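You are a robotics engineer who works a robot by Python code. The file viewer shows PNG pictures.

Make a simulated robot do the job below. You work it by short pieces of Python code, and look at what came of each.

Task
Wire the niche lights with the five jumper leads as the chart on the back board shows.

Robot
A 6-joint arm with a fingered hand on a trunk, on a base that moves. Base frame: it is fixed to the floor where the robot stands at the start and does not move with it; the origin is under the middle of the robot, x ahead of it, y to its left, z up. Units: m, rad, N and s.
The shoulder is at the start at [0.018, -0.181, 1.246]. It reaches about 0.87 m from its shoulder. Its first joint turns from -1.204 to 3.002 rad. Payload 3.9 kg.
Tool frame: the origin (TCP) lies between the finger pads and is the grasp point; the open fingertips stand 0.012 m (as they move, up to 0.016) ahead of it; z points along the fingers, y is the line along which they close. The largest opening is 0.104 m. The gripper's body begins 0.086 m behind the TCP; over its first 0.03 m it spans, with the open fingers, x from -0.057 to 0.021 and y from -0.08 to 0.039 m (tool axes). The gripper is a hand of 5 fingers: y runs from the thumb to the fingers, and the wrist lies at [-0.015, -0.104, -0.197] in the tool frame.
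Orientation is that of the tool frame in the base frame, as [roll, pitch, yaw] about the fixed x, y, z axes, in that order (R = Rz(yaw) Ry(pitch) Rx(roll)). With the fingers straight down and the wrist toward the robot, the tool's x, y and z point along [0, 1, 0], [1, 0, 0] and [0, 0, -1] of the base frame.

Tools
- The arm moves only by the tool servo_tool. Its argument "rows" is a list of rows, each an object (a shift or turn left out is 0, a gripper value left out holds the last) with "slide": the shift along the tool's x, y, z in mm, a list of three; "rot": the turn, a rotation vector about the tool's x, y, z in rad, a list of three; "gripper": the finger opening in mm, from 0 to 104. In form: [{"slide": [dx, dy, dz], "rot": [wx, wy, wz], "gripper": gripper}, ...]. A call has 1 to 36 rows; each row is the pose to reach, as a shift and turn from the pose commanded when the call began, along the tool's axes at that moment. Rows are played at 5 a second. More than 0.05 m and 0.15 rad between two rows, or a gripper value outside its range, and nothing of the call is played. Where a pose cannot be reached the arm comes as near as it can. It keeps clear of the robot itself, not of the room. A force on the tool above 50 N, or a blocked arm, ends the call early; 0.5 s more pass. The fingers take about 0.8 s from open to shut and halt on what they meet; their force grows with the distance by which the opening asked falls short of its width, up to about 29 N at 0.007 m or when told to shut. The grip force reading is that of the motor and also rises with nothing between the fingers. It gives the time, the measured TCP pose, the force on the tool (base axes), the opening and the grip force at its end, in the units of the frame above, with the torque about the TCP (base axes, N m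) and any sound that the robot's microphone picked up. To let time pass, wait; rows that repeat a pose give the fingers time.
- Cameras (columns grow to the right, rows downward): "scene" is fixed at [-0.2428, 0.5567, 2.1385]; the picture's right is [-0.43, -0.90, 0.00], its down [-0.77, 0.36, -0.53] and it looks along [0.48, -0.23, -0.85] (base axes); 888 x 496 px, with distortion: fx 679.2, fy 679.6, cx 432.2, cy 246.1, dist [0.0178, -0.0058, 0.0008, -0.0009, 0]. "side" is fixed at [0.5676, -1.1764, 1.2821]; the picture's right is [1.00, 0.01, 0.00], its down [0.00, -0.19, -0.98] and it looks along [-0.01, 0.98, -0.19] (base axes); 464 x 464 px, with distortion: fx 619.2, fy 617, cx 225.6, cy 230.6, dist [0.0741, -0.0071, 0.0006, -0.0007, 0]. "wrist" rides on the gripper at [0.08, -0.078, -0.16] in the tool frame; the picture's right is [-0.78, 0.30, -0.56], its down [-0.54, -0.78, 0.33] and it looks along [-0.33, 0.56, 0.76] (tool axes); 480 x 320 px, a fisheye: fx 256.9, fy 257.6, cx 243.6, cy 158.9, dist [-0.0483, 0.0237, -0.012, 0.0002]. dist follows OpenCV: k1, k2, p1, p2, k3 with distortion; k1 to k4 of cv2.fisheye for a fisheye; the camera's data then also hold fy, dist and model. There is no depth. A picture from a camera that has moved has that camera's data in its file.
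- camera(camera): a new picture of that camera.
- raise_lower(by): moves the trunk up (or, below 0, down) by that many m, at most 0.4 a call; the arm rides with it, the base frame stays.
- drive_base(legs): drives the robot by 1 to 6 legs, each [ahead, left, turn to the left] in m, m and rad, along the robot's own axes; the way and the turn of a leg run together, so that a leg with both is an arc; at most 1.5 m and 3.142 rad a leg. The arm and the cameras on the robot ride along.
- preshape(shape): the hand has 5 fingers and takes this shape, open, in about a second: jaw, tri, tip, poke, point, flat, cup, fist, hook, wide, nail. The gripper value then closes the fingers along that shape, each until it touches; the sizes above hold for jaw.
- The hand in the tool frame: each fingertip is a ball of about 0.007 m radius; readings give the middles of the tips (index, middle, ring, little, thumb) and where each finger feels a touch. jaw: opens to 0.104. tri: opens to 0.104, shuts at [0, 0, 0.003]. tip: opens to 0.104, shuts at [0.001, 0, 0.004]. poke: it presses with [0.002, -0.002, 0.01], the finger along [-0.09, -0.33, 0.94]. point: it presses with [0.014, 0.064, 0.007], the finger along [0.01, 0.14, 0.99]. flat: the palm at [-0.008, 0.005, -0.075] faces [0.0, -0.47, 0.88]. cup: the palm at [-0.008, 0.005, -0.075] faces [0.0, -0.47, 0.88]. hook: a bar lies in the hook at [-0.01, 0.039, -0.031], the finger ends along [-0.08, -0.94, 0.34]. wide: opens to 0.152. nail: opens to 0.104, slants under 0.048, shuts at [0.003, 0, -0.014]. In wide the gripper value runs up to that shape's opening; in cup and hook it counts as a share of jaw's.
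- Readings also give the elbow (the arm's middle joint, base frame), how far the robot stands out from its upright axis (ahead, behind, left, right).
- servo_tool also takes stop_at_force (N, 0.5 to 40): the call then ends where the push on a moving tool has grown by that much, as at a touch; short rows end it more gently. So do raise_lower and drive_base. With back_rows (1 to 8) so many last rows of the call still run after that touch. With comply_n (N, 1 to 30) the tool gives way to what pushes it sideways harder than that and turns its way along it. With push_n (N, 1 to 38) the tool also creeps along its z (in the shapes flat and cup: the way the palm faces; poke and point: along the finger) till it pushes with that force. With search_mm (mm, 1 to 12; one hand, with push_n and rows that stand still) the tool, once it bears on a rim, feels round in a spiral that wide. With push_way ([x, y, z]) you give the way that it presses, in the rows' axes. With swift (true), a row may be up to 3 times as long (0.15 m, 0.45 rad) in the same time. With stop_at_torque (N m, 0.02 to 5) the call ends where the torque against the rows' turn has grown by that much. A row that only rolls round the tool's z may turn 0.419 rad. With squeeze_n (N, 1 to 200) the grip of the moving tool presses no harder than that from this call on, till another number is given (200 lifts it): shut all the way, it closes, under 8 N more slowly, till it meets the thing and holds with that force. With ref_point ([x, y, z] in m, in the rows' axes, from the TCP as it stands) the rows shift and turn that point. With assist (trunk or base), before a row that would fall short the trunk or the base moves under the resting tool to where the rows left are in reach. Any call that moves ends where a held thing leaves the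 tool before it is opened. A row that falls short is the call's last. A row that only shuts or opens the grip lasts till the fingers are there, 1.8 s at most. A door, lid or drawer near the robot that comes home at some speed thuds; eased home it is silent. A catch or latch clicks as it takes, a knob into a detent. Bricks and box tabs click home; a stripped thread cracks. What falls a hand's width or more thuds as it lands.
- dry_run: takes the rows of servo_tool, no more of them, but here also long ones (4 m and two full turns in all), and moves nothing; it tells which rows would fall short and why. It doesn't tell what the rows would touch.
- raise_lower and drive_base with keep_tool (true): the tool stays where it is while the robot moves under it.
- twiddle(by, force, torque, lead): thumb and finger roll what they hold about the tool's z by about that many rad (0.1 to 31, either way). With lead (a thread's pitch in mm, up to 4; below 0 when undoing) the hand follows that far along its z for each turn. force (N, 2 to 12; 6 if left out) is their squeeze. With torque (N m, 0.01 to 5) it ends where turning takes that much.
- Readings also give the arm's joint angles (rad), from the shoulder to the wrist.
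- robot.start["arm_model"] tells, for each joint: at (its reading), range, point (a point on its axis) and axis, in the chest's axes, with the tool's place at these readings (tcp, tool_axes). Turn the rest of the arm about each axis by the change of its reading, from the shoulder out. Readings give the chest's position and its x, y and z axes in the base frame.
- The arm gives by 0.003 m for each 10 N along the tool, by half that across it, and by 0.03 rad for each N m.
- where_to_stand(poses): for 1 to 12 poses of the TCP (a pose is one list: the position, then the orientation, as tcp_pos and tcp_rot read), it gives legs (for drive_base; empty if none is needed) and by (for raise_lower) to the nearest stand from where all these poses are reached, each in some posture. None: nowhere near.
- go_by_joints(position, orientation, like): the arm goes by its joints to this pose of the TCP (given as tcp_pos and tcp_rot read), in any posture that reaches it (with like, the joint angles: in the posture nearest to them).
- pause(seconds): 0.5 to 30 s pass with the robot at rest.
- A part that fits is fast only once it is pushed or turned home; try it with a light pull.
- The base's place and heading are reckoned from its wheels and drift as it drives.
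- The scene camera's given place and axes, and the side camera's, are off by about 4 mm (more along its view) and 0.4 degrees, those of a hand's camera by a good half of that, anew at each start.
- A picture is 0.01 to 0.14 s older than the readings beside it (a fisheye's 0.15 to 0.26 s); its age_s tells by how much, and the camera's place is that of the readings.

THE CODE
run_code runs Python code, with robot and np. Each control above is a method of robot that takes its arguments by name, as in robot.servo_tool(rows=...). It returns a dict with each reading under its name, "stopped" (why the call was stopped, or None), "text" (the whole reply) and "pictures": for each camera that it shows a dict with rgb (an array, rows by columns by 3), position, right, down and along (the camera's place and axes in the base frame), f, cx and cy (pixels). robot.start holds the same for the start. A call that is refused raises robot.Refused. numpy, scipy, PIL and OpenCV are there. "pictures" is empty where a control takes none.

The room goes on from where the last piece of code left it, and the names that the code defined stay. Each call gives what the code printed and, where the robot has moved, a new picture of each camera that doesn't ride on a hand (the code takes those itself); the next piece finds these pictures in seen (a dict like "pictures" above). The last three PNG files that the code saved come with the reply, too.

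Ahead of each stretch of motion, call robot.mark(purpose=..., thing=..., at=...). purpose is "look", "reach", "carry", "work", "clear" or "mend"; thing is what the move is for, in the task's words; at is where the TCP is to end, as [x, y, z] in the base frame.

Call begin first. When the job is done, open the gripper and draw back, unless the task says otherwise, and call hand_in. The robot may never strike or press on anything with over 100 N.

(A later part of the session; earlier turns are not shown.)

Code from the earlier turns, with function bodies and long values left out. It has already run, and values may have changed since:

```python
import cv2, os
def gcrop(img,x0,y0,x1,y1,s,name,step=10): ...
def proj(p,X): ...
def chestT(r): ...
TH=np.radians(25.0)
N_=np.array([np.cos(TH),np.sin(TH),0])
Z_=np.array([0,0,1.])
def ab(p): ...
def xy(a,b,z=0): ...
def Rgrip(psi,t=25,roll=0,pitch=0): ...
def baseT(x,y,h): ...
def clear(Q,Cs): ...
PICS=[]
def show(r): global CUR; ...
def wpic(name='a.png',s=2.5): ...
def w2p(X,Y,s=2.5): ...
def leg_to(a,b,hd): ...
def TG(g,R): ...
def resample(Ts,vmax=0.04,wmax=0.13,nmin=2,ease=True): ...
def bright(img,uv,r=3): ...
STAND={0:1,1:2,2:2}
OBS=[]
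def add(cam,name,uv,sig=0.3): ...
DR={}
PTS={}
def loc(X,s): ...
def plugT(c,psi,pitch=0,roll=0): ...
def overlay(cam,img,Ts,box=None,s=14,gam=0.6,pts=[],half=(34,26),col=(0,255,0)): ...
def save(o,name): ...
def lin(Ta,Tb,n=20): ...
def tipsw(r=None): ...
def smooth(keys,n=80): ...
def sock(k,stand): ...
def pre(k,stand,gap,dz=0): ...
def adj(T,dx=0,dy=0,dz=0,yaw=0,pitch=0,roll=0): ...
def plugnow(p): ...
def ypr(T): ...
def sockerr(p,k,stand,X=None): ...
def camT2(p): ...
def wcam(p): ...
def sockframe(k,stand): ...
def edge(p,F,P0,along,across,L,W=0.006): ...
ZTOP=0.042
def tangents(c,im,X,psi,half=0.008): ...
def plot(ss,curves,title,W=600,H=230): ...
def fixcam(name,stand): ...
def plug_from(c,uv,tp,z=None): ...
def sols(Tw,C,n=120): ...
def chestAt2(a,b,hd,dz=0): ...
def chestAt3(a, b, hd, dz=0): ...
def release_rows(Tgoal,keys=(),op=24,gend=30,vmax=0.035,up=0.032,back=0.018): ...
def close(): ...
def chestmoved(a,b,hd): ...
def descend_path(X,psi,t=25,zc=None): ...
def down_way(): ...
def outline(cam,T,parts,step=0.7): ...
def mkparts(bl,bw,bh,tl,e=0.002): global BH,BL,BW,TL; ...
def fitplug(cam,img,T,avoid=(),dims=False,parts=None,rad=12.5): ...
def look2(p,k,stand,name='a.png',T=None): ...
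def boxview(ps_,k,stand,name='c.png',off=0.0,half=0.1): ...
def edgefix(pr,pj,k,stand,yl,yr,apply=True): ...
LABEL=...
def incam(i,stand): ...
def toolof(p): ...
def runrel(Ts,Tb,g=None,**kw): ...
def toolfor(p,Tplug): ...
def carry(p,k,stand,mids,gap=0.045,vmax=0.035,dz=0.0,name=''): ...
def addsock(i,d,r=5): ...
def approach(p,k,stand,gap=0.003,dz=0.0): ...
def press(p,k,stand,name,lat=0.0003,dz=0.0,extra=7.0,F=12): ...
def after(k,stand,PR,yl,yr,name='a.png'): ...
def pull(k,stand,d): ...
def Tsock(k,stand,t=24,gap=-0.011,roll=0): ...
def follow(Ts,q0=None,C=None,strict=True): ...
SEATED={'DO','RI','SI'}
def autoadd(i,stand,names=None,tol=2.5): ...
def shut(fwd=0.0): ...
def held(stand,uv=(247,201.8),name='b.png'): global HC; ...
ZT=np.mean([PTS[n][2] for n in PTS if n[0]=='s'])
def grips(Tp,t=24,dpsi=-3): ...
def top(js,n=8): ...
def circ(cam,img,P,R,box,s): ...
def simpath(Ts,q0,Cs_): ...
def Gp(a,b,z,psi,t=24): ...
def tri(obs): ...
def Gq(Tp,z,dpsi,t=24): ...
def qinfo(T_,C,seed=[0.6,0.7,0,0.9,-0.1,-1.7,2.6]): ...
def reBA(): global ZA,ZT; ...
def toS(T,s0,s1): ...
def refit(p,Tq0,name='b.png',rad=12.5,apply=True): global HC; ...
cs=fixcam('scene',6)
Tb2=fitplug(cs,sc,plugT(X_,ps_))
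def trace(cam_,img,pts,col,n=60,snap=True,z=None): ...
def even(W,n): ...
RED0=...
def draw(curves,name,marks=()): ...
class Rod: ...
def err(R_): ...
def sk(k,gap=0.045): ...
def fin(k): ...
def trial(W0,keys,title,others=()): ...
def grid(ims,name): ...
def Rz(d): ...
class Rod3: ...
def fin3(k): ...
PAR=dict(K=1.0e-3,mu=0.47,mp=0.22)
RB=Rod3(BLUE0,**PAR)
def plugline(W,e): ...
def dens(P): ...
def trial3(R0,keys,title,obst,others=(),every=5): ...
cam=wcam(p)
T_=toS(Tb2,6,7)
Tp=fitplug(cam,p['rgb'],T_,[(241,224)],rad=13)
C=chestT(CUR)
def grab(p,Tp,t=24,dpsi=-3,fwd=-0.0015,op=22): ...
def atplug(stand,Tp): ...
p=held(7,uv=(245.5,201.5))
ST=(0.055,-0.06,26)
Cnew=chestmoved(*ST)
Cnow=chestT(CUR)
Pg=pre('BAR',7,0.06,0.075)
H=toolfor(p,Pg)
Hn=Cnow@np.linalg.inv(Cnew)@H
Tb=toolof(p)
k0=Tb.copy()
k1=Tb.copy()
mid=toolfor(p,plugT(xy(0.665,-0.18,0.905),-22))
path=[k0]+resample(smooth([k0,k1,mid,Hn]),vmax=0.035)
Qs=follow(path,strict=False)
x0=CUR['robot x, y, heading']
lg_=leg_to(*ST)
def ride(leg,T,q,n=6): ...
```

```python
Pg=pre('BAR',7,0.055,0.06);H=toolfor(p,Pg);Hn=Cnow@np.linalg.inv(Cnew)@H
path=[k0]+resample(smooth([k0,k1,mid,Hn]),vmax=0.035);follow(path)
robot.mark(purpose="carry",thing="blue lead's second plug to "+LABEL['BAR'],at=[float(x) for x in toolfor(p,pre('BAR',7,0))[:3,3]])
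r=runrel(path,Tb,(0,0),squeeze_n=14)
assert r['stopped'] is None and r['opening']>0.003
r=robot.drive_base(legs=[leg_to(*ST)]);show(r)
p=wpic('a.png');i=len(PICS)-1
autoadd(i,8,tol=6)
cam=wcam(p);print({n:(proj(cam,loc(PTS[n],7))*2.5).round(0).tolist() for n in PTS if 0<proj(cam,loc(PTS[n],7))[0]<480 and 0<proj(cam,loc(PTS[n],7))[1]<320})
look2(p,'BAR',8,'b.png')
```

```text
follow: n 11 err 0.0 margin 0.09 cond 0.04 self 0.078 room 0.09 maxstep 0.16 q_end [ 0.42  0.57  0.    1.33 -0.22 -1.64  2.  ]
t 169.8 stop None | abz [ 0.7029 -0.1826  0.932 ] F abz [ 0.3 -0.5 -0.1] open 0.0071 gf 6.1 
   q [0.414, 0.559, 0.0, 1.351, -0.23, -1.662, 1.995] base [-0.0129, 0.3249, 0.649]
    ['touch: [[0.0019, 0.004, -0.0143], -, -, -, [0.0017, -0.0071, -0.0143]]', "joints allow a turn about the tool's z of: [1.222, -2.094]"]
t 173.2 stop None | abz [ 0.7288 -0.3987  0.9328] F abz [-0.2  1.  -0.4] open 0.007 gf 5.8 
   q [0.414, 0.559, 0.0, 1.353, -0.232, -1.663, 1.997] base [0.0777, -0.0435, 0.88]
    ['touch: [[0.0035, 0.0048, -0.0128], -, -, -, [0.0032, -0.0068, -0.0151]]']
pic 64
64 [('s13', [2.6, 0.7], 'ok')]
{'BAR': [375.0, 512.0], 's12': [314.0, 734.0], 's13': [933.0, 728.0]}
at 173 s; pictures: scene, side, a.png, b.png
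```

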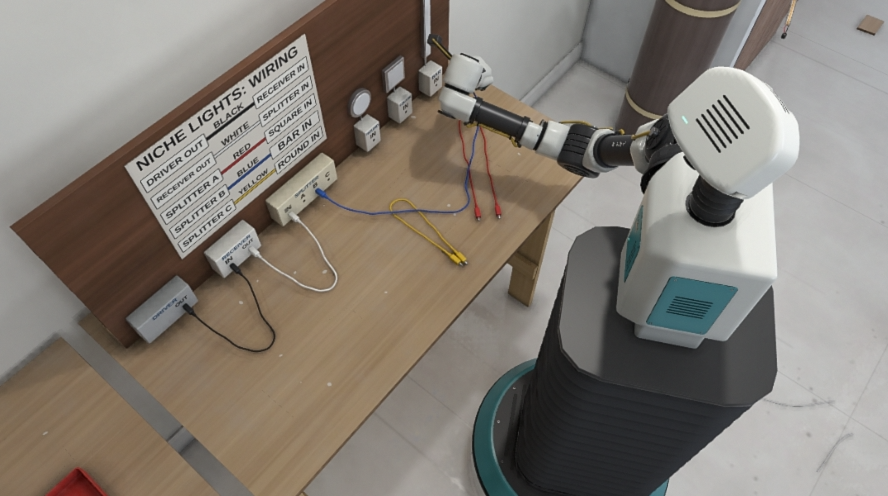

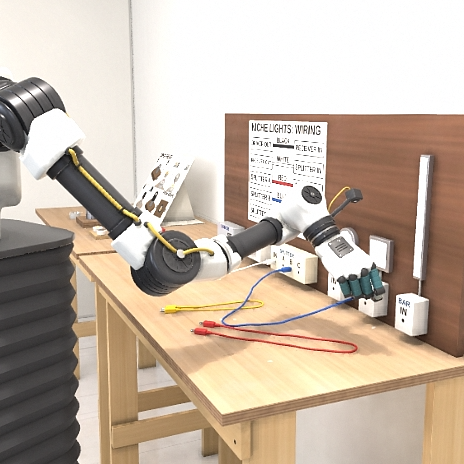

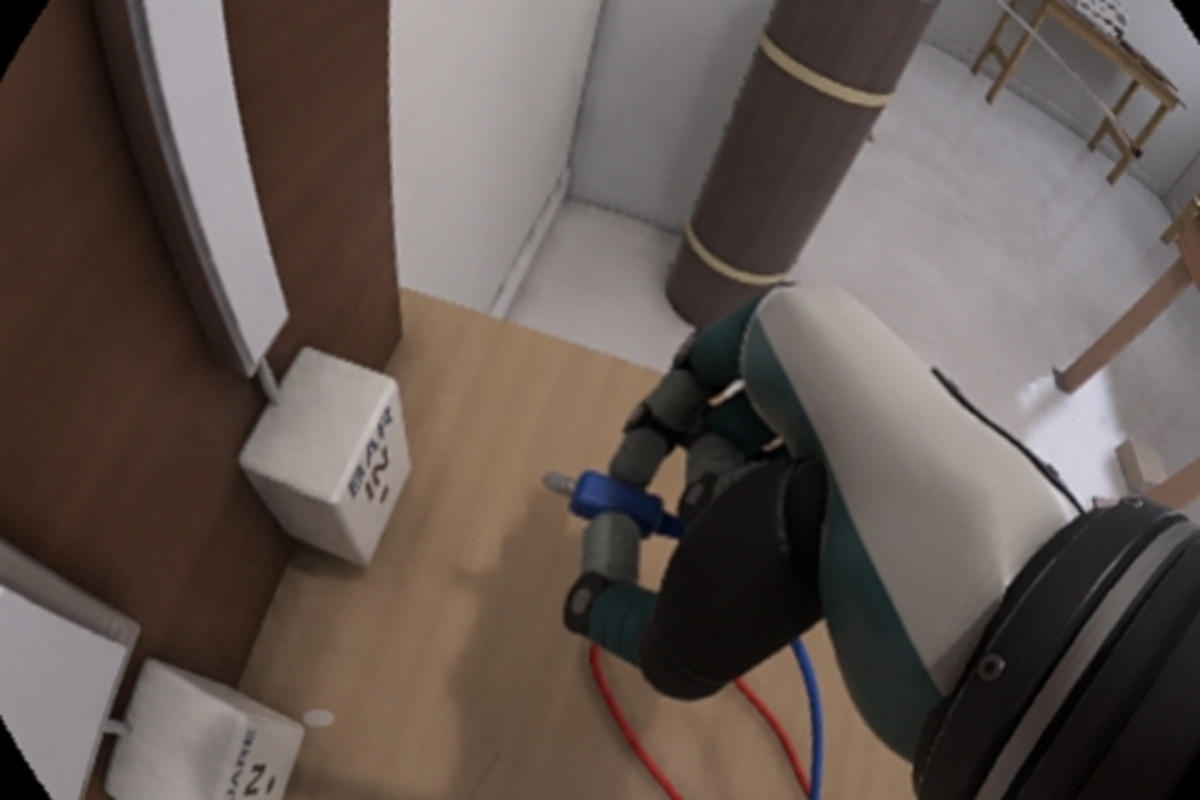

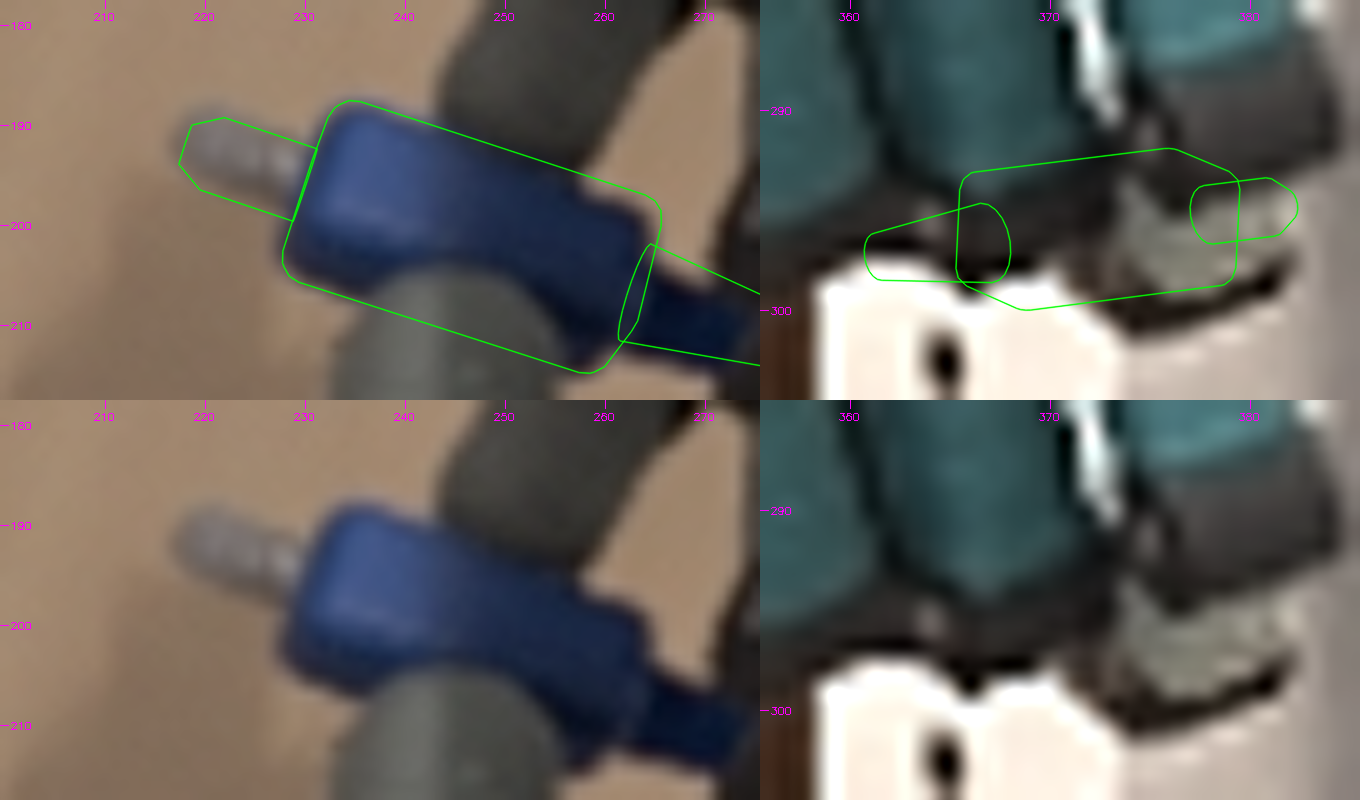

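```python
OBS[:]=[o for o in OBS if not(o[0]==64 and o[1]=='s13')]
addsock(64,{'BAR':(383,493)},3)
u=bright(p['rgb'],w2p(318,717),7);u=bright(p['rgb'],u,7);print(u*2.5);add(64,'s12',u)
reBA();print(DR[7],DR[8]);cam=wcam(p)
print({n:(proj(cam,loc(PTS[n],8))*2.5).round(0).tolist() for n in ('BAR','s12')})
Tq=refit(p,adj(plugnow(p),0.6,0,0,-1));sockerr(p,'BAR',8)
gcrop(seen['scene']['rgb'],370,150,520,290,6,'a.png')
C=chestT(CUR);print([qinfo(toolfor(p,pre('BAR',8,g)),C,CUR['joint angles']) for g in (0.045,0,-0.02)])
```

```text
BAR [153.17 197.19] 
[319.9049 716.8699]
table z 0.8385 socket z 0.8833
[ 0.0066 -0.0082  0.0108] [0.0029 0.0007 0.0089]
{'BAR': [383.0, 493.0], 's12': [320.0, 717.0]}
fit [-0.2  0.5 -1.3] -0.277
plug px [245.9033 201.9124] yaw in hand -1.0 in tool [ 0.0032 -0.0014 -0.0103]
socket from tip: ahead 58.2 left 0.6 up -60.1 mm; plug ypr [19.8 -0.3 -0.3] want 23.8
['ok m0.58 j4 1.17', 'ok m0.73 j4 0.85', 'ok m0.61 j4 0.64']
at 173 s; pictures: b.png, a.png
```

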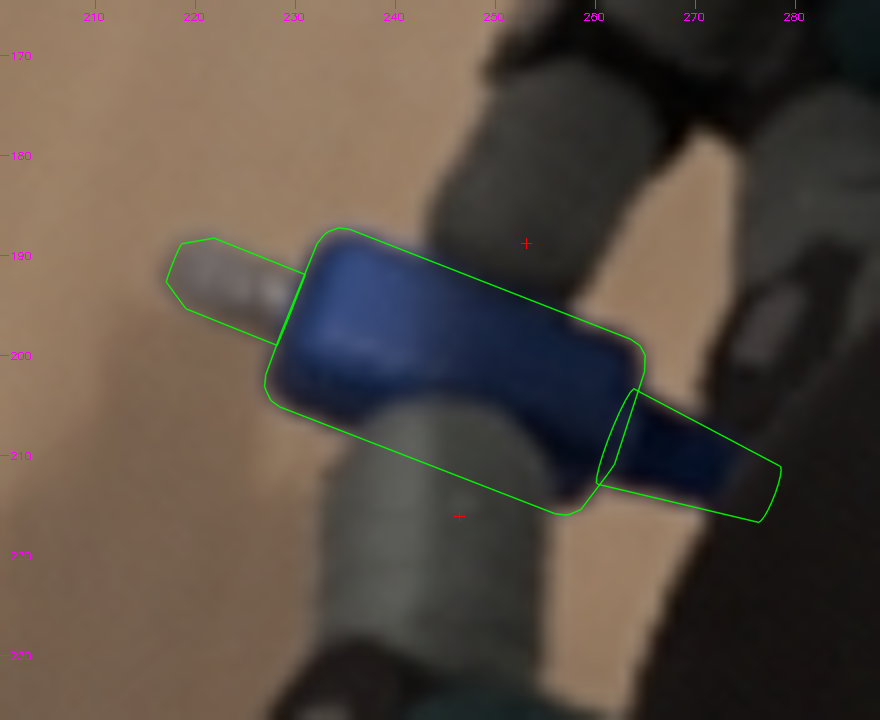

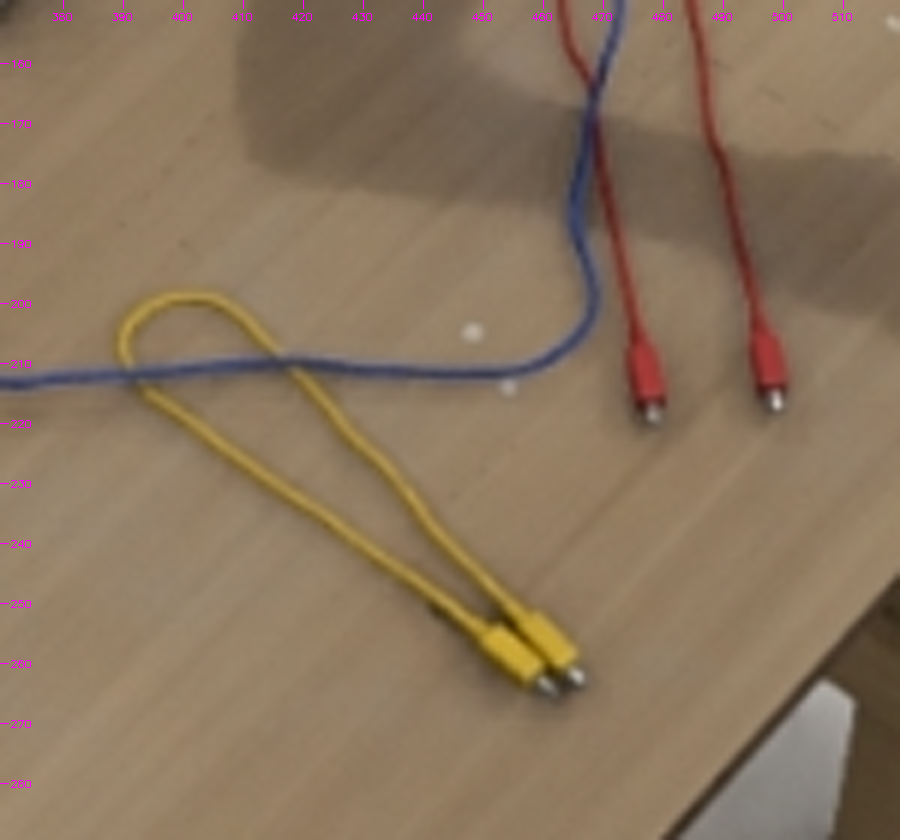

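```python
Tb=toolof(p);Pg=pre('BAR',8,0.036);Tg=toolfor(p,adj(Pg,0,0,0,-1.5))
m=Tb.copy();m[:3,3]=0.5*(Tb[:3,3]+Tg[:3,3])-0.004*N_-0.004*Z_
path=resample(smooth([Tb,m,Tg]),vmax=0.025);follow(path)
r=runrel(path,Tb,squeeze_n=18)
p=wpic('a.png');PR=p;i=len(PICS)-1;autoadd(i,8,tol=3.5)
cam=wcam(p);print((proj(cam,sock('BAR',8)[0])*2.5).round(0))
sockerr(p,'BAR',8);look2(p,'BAR',8,'b.png');boxview([PR],'BAR',8,half=0.06)
```

```text
follow: n 5 err 0.0 margin 0.38 cond 0.09 self 0.08 room 0.118 maxstep 0.07 q_end [ 0.45  0.51  0.    1.1  -0.28 -1.41  2.02]
t 174.7 stop None | abz [ 0.7512 -0.4028  0.8715] F abz [-0.2  0.4  0.4] open 0.0058 gf 8.2 
   q [0.449, 0.506, 0.0, 1.11, -0.281, -1.421, 2.023] base [0.0776, -0.0435, 0.88]
    ['touch: [[0.0022, 0.0043, -0.0122], -, -, -, [0.0032, -0.0079, -0.0143]]', "joints allow a turn about the tool's z of: [0.873, -1.745]"]
pic 65
65 [('s12', [3.2, -0.3], 'ok')]
[426. 438.]
socket from tip: ahead 36.3 left 2.5 up 0.4 mm; plug ypr [22.5  0.2  0.1] want 23.8
at 175 s; pictures: scene, side, a.png, b.png, c.png
```

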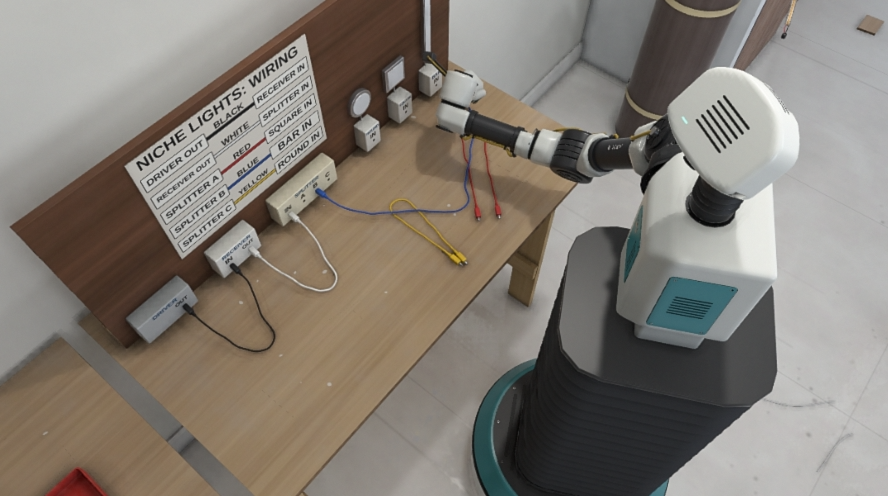

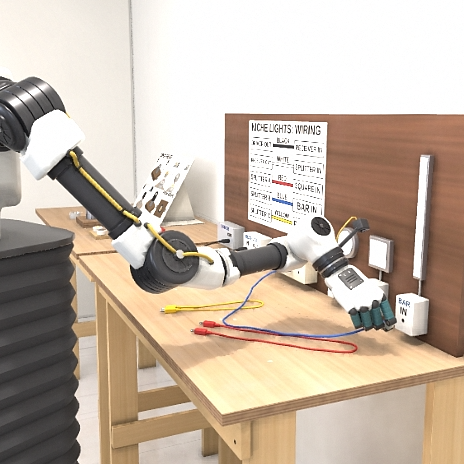

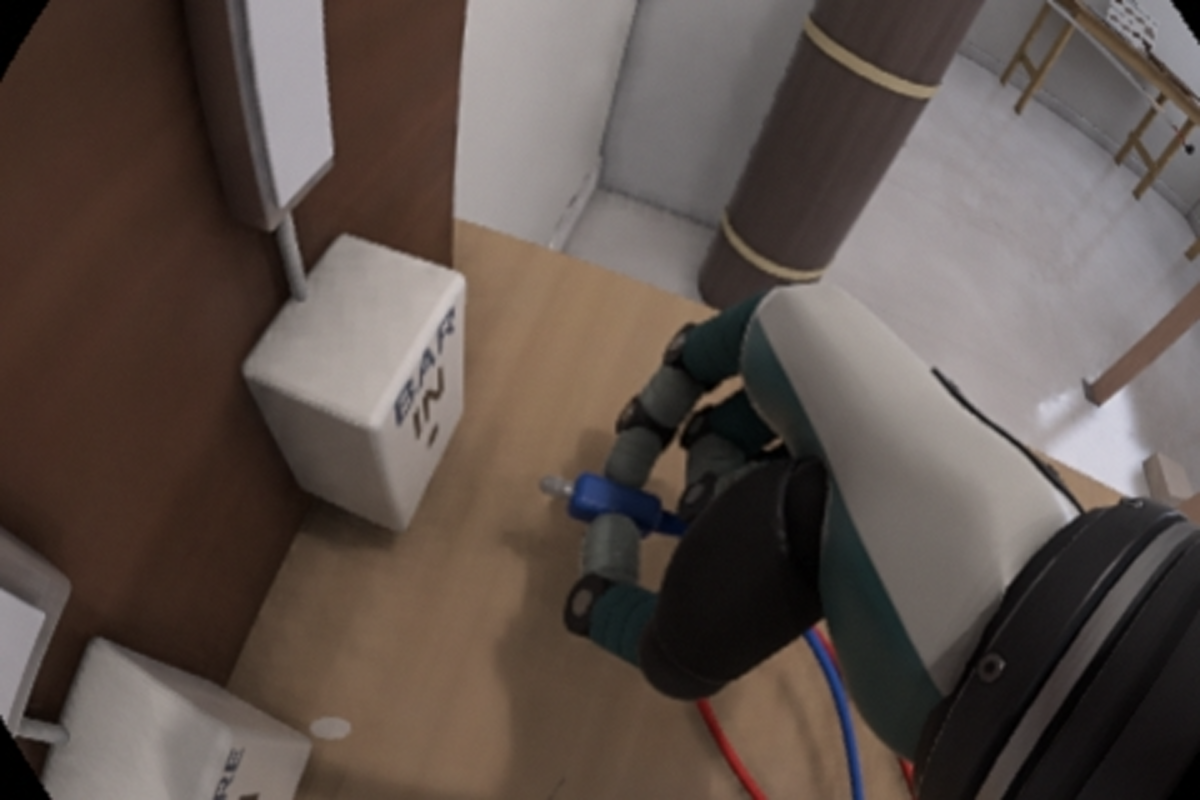

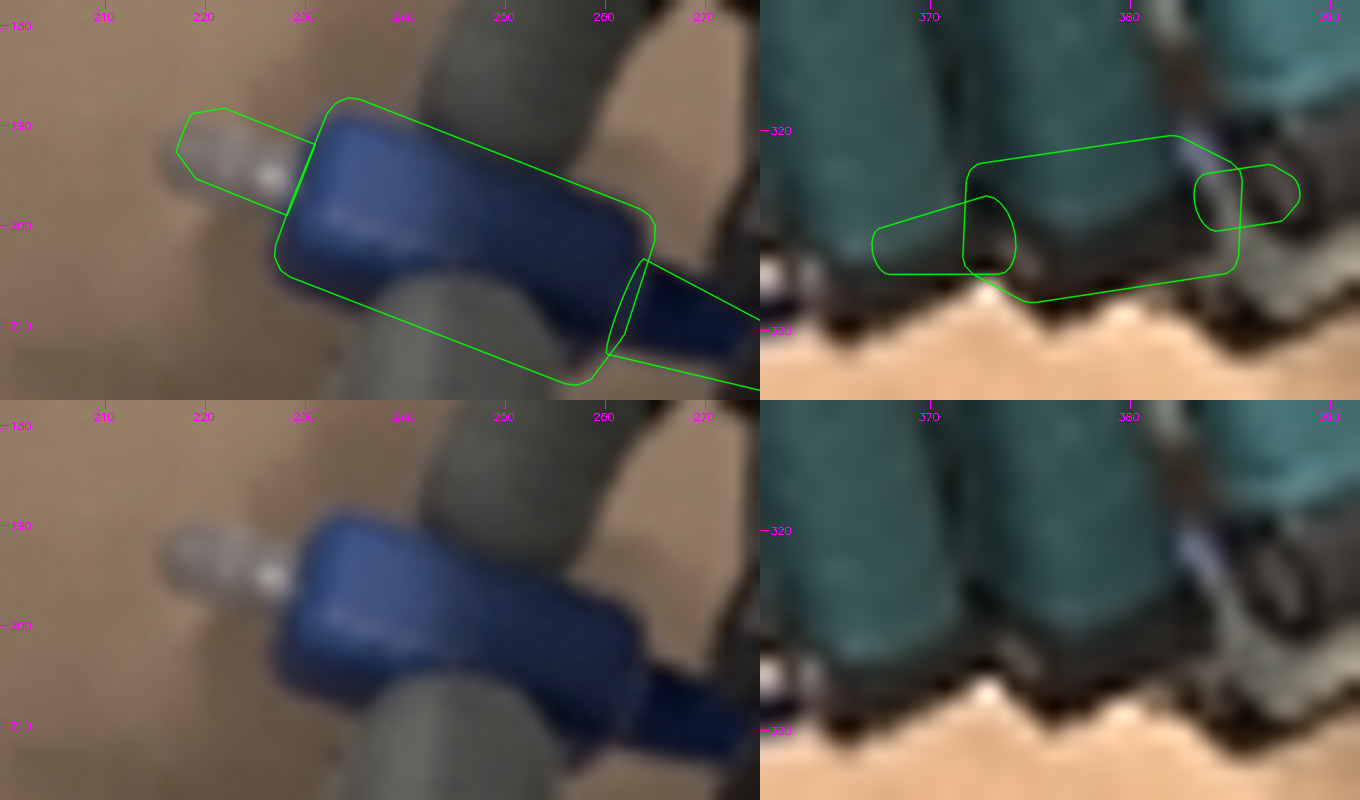

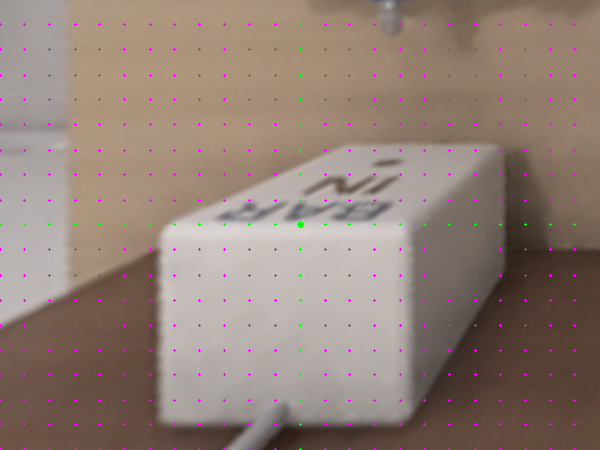

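```python
addsock(65,{'BAR':(433,436)},3)
reBA();cam=wcam(p);print((proj(cam,sock('BAR',8)[0])*2.5).round(1))
Tq=refit(p,adj(plugnow(p),0.6,0.6,0,2));sockerr(p,'BAR',8)
boxview([PR],'BAR',8,half=0.06); print(ZTOP)
F=sockframe('BAR',8);print([y+edge(p,F,[0.021,y,ZTOP],[1,0,0],[0,1,0],0.012) for y in (0.024,-0.026)])
```

```text
BAR [172.75 173.9 ] 
table z 0.8385 socket z 0.8832
[432. 435.]
fit [-0.16 -0.09  0.94] -0.1952
plug px [245.1009 202.2896] yaw in hand 3.1 in tool [ 0.0036 -0.0019 -0.01  ]
socket from tip: ahead 34.6 left -1.2 up 0.8 mm; plug ypr [26.4  0.3  0.1] want 24.2
0.042
[np.float64(0.02337728488080775), np.float64(-0.026516132104653693)]
at 175 s; pictures: b.png, c.png
```

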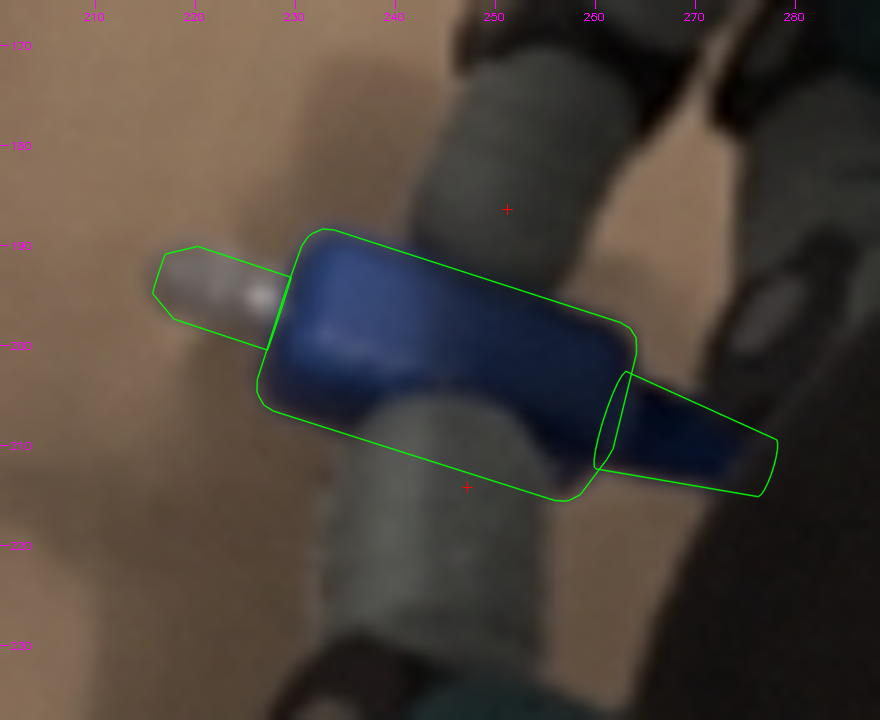

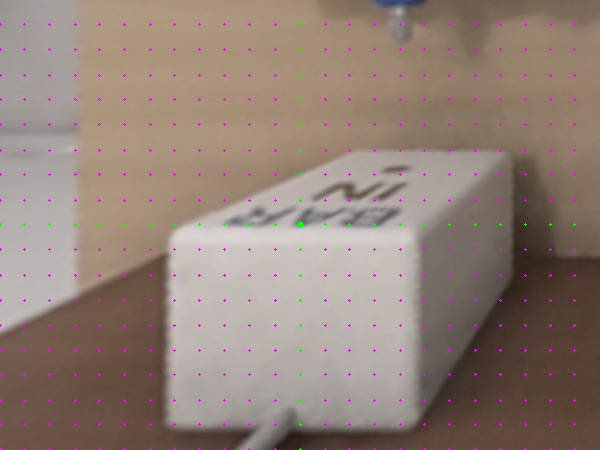

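```python
r=approach(p,'BAR',8,gap=0.004)
p=after('BAR',8,PR,0.0234,-0.0265)
save(cv2.resize(p['rgb'],None,fx=2.5,fy=2.5,interpolation=cv2.INTER_CUBIC),'b.png')
```

```text
follow: n 5 err 0.0 margin 0.61 cond 0.069 self 0.081 room 0.11 maxstep 0.08 q_end [ 0.63  0.47  0.    0.82 -0.36 -1.31  2.04]
t 176.1 stop None | abz [ 0.7816 -0.4016  0.8721] F abz [-0.2  0.1  0.4] open 0.0059 gf 7.2 
   q [0.623, 0.471, 0.0, 0.85, -0.356, -1.333, 2.028] base [0.0776, -0.0435, 0.88]
    ['touch: [[0.0032, 0.0041, -0.0122], -, -, -, [0.0016, -0.0089, -0.0143]]', "joints allow a turn about the tool's z of: [0.524, -1.745]"]
pic 66
edges [[23.38, -26.52], [23.48, -26.2]] camera really: left 0.07 up 0.43 mm
socket from tip: ahead 4.5 left -0.6 up 0.4 mm; plug ypr [24.3 -0.4 -0.1] want 24.2
at 176 s; pictures: scene, side, a.png, b.png
```

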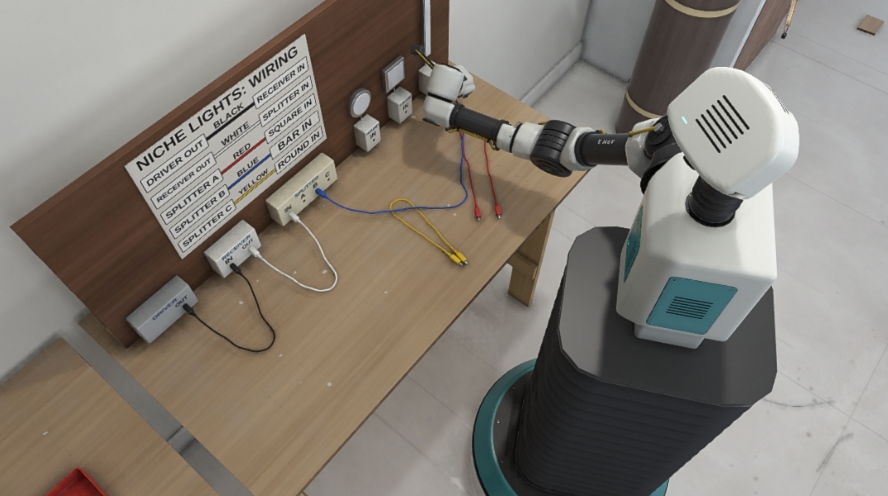

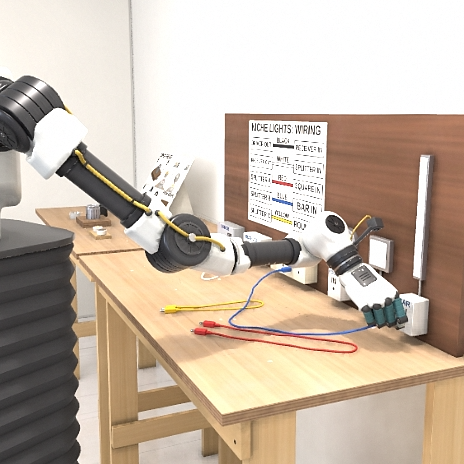

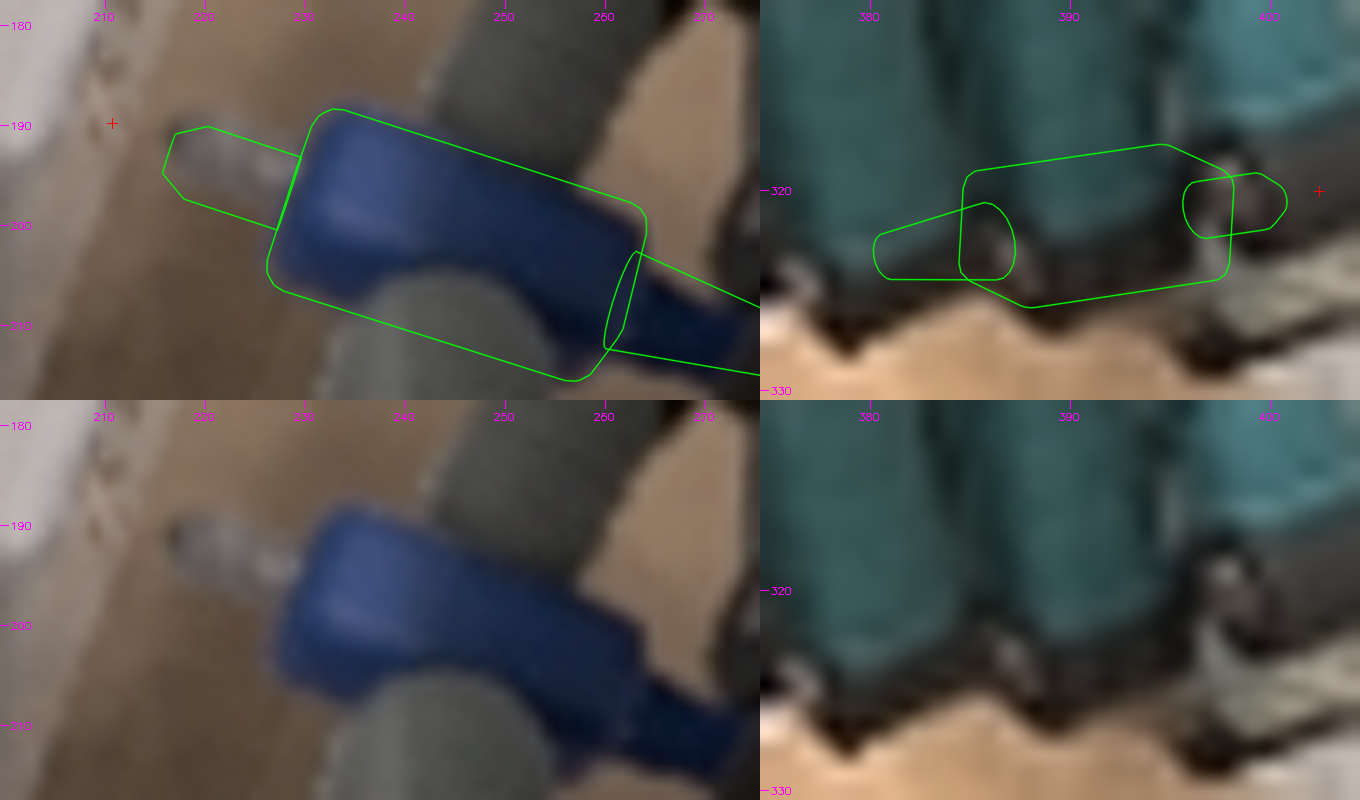

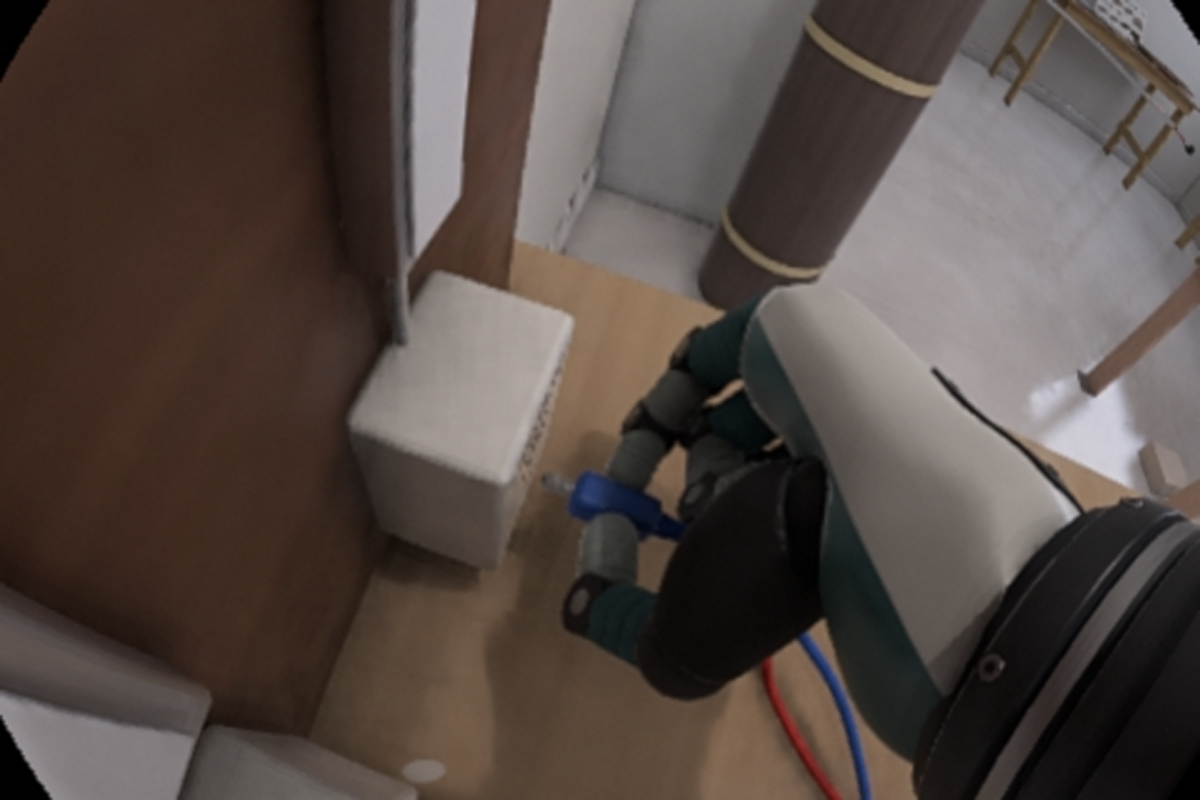

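```python
r=press(p,'BAR',8,"blue lead's second plug",lat=0.0006,extra=8.5,F=19)
p2=wpic(None);STAND[len(PICS)-1]=8;sockerr(p2,'BAR',8);look2(p2,'BAR',8)
```

```text
t 178.6 stop None | abz [ 0.7988 -0.4036  0.8733] F abz [-14.5   1.7   0.5] open 0.0055 gf 20.1 
   q [0.74, 0.457, 0.0, 0.653, -0.405, -1.246, 2.047] base [0.0775, -0.0435, 0.88]
    ['touch: [[-0.0005, 0.0043, -0.0092], -, -, -, [-0.0007, -0.0084, -0.0114]]', "joints allow a turn about the tool's z of: [0.175, -1.745]", 'heard: snap']
pic 67
socket from tip: ahead -12.5 left 0.8 up -0.4 mm; plug ypr [23.7 -0.2  0.1] want 24.2
at 179 s; pictures: scene, side, a.png
```

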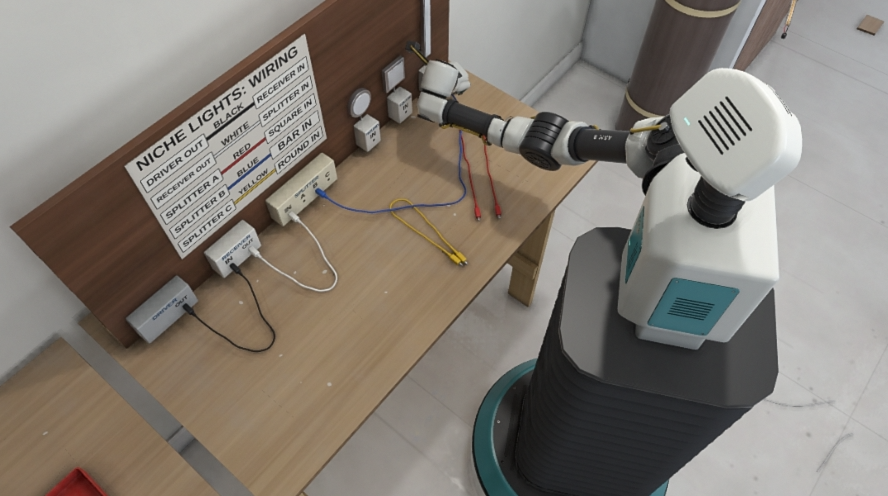

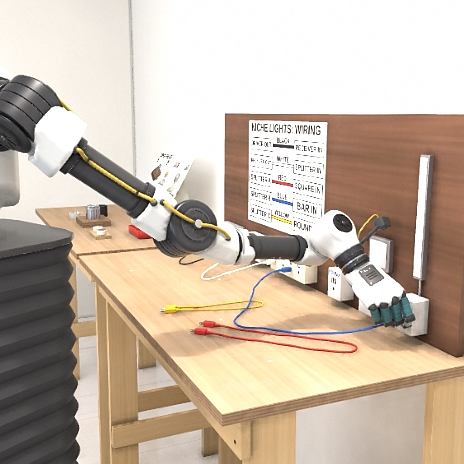

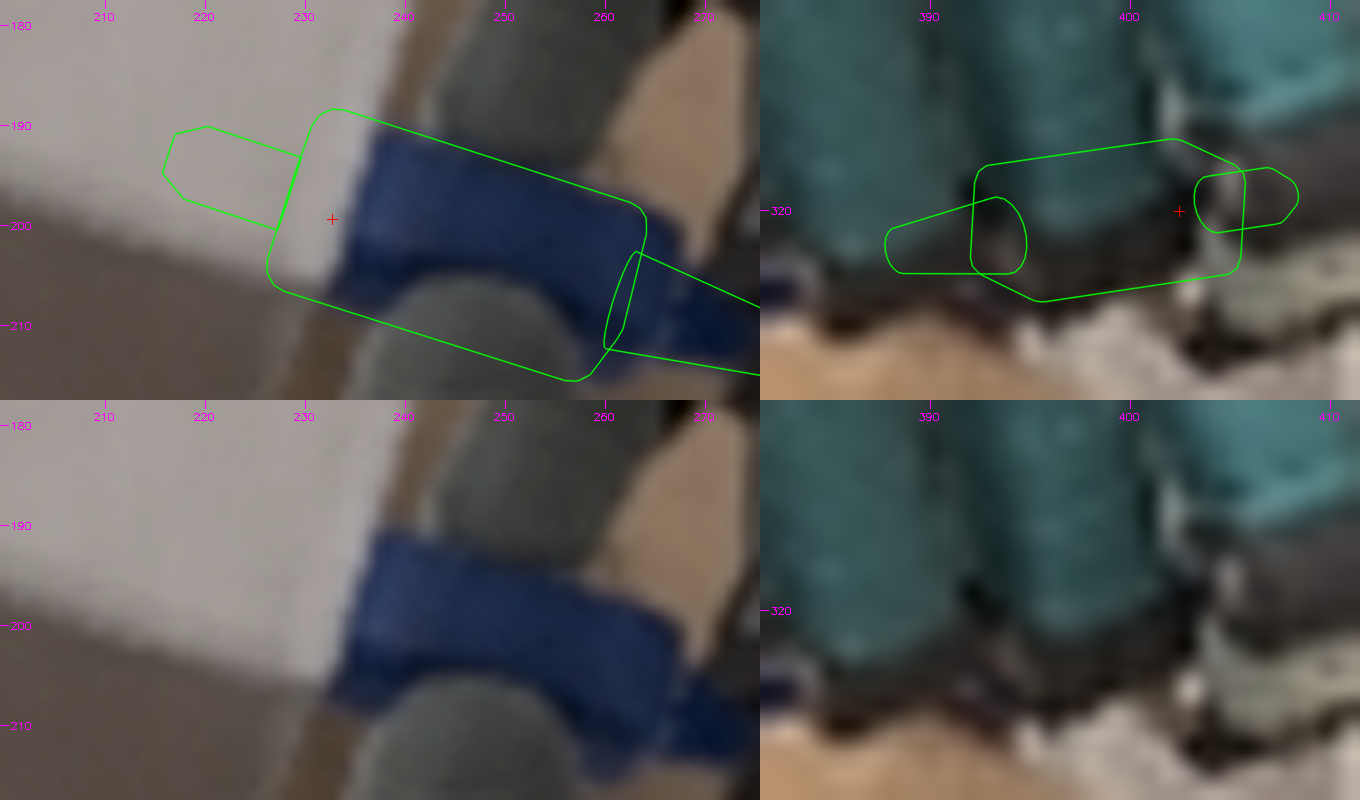

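```python
r=pull('BAR',8,10.2)
p4=wpic(None);STAND[len(PICS)-1]=8;sockerr(p4,'BAR',8);look2(p4,'BAR',8)
gcrop(seen['scene']['rgb'],310,100,540,290,5,'b.png')
```

```text
t 179.6 stop None | abz [ 0.7959 -0.4013  0.8729] F abz [ 2.4 -1.   0.4] open 0.0054 gf 10.0 
   q [0.693, 0.463, 0.0, 0.738, -0.384, -1.283, 2.042] base [0.0778, -0.0434, 0.88]
    ['touch: [[0.0024, 0.0037, -0.0115], -, -, -, [0.0018, -0.0069, -0.0112]]', "joints allow a turn about the tool's z of: [0.349, -1.745]"]
   end err mm [ 7.3  2.2 -0.4] deg [ 0.15  0.17 -0.21]
pic 68
socket from tip: ahead -8.9 left -1.4 up 0.0 mm; plug ypr [23.9  0.   0.2] want 24.2
at 180 s; pictures: scene, side, a.png, b.png
```

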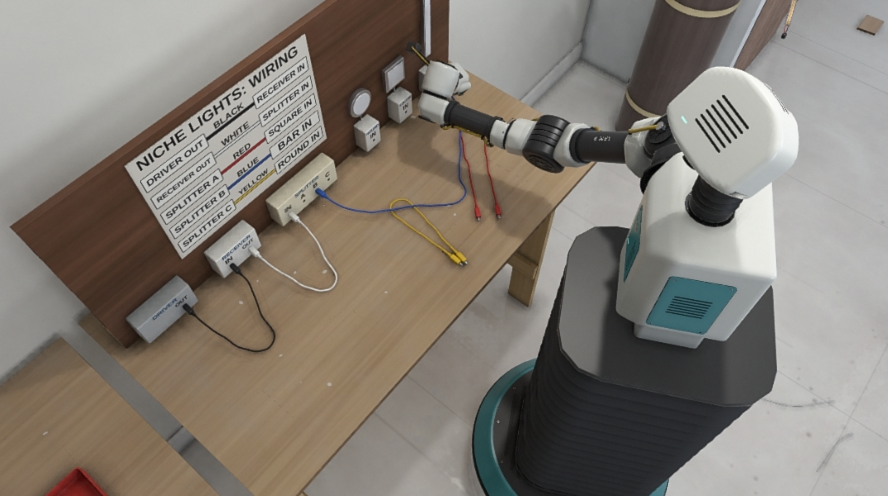

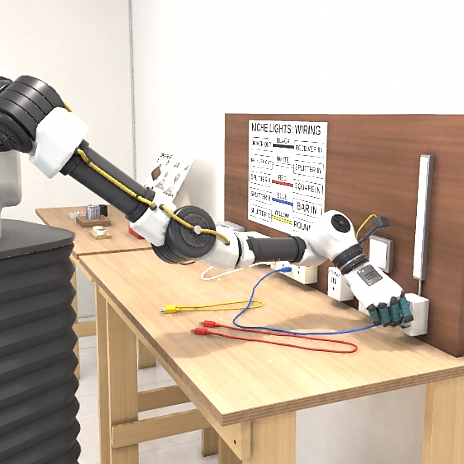

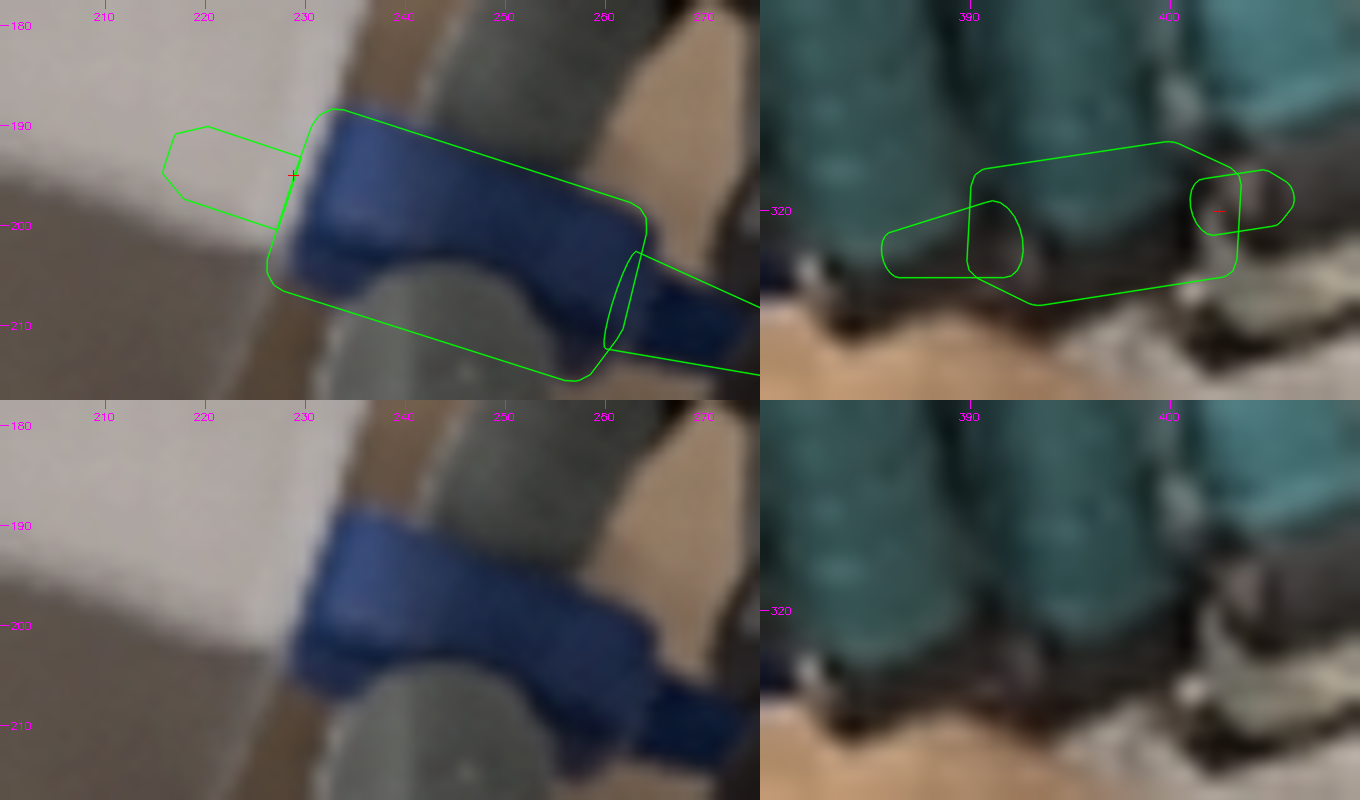

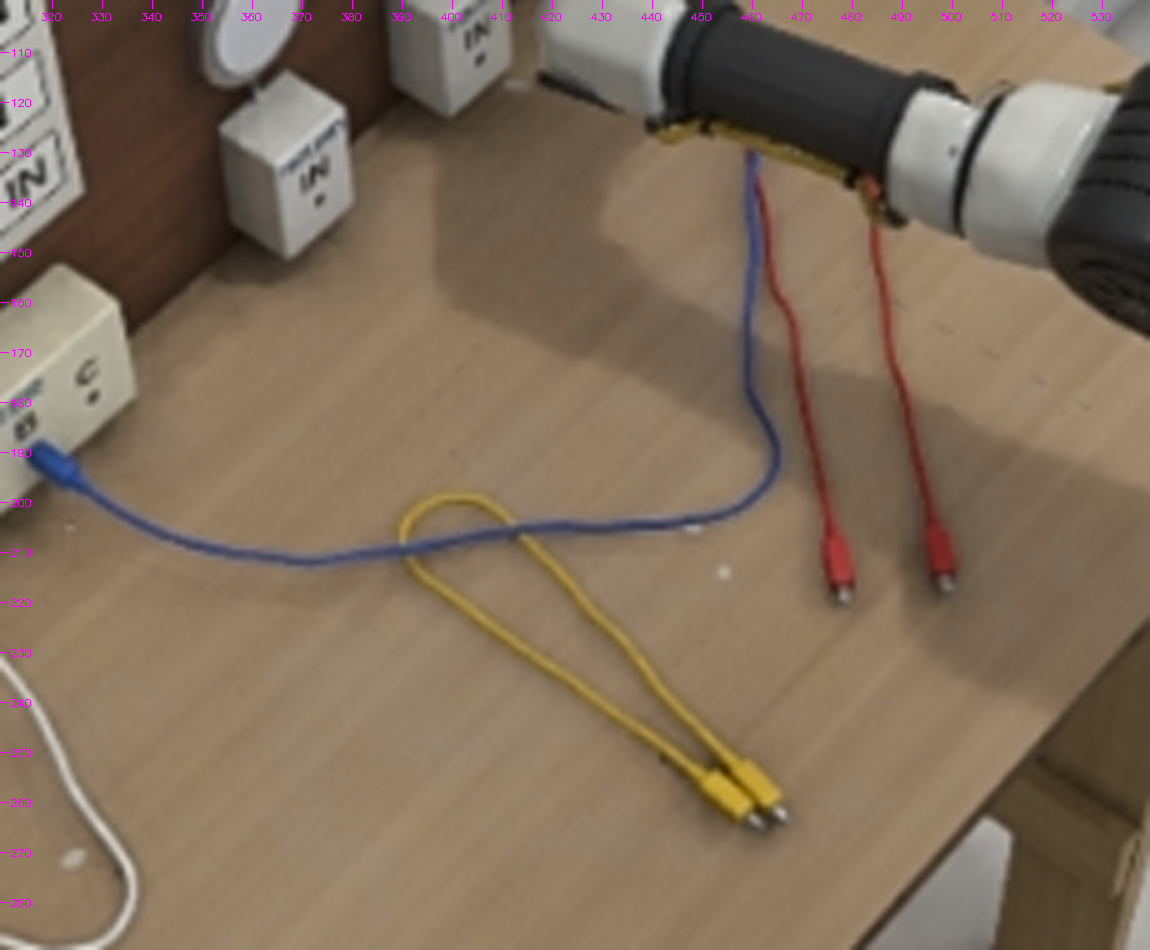

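```python
SEATED.add('BAR')
sc=seen['scene']['rgb'];sd=seen['side']['rgb']
YEL1=trace(cs,sc,[(455,259),(446,251),(430,239),(410,226),(396,216),(390,207),(393,201),(401,199),(408,202),(416,210),(428,222),(440,236),(452,248),(461,257)],'y')
RB2=RB.copy();RB2.move([(0.635,-0.19,0.04,-72),(0.70,-0.18,0.10,-15),(0.73,-0.39,0.10,-2)]+fin3('BAR'));BLUE2=RB2.P.copy()
OB={'y1':plugline(YEL1,0),'y2':plugline(YEL1,1),'blue':dens(BLUE2)+[0,0,-0.004]}
RR=Rod3(RED0,**PAR);ims=[];RS=[]
for title,keys in (('a',[(0.50,-0.157,0.03,134),(0.56,-0.15,0.06,85),(0.67,-0.22,0.06,25)]),
                   ('b',[(0.50,-0.157,0.03,134),(0.55,-0.19,0.07,75),(0.66,-0.26,0.07,15)])):
    im,R_=trial3(RR,keys+fin3('SQUARE'),title,OB,[BLUE2[:,:2],YEL1]);ims.append(im);RS.append(R_)
R2=RS[0].copy();R2.fix();x2=R2.P[0];h2=R2.head(0)
for title,keys in (('r2 a',[(x2[0],x2[1],0.03,h2),(0.58,-0.12,0.08,65),(0.69,0.03,0.08,25)]),
                   ('r2 b',[(x2[0],x2[1],0.03,h2),(0.62,-0.17,0.09,50),(0.72,-0.02,0.09,10),(0.735,0.07,0.06,0)])):
    im,R_=trial3(R2,keys+fin3('A'),title,OB,[BLUE2[:,:2],YEL1]);ims.append(im);RS.append(R_)
grid(ims,'a.png')
```

```text
a gaps mm {'y1': 124, 'y2': 113, 'blue': -4} free end [ 0.475 -0.202  0.003] 129
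b gaps mm {'y1': 124, 'y2': 113, 'blue': -4} free end [ 0.474 -0.201  0.003] 127
r2 a gaps mm {'y1': 87, 'y2': 85, 'blue': -5} free end [ 0.797 -0.273  0.045] -2
r2 b gaps mm {'y1': 88, 'y2': 86, 'blue': -5} free end [ 0.797 -0.273  0.045] -2
at 180 s; pictures: a.png
```

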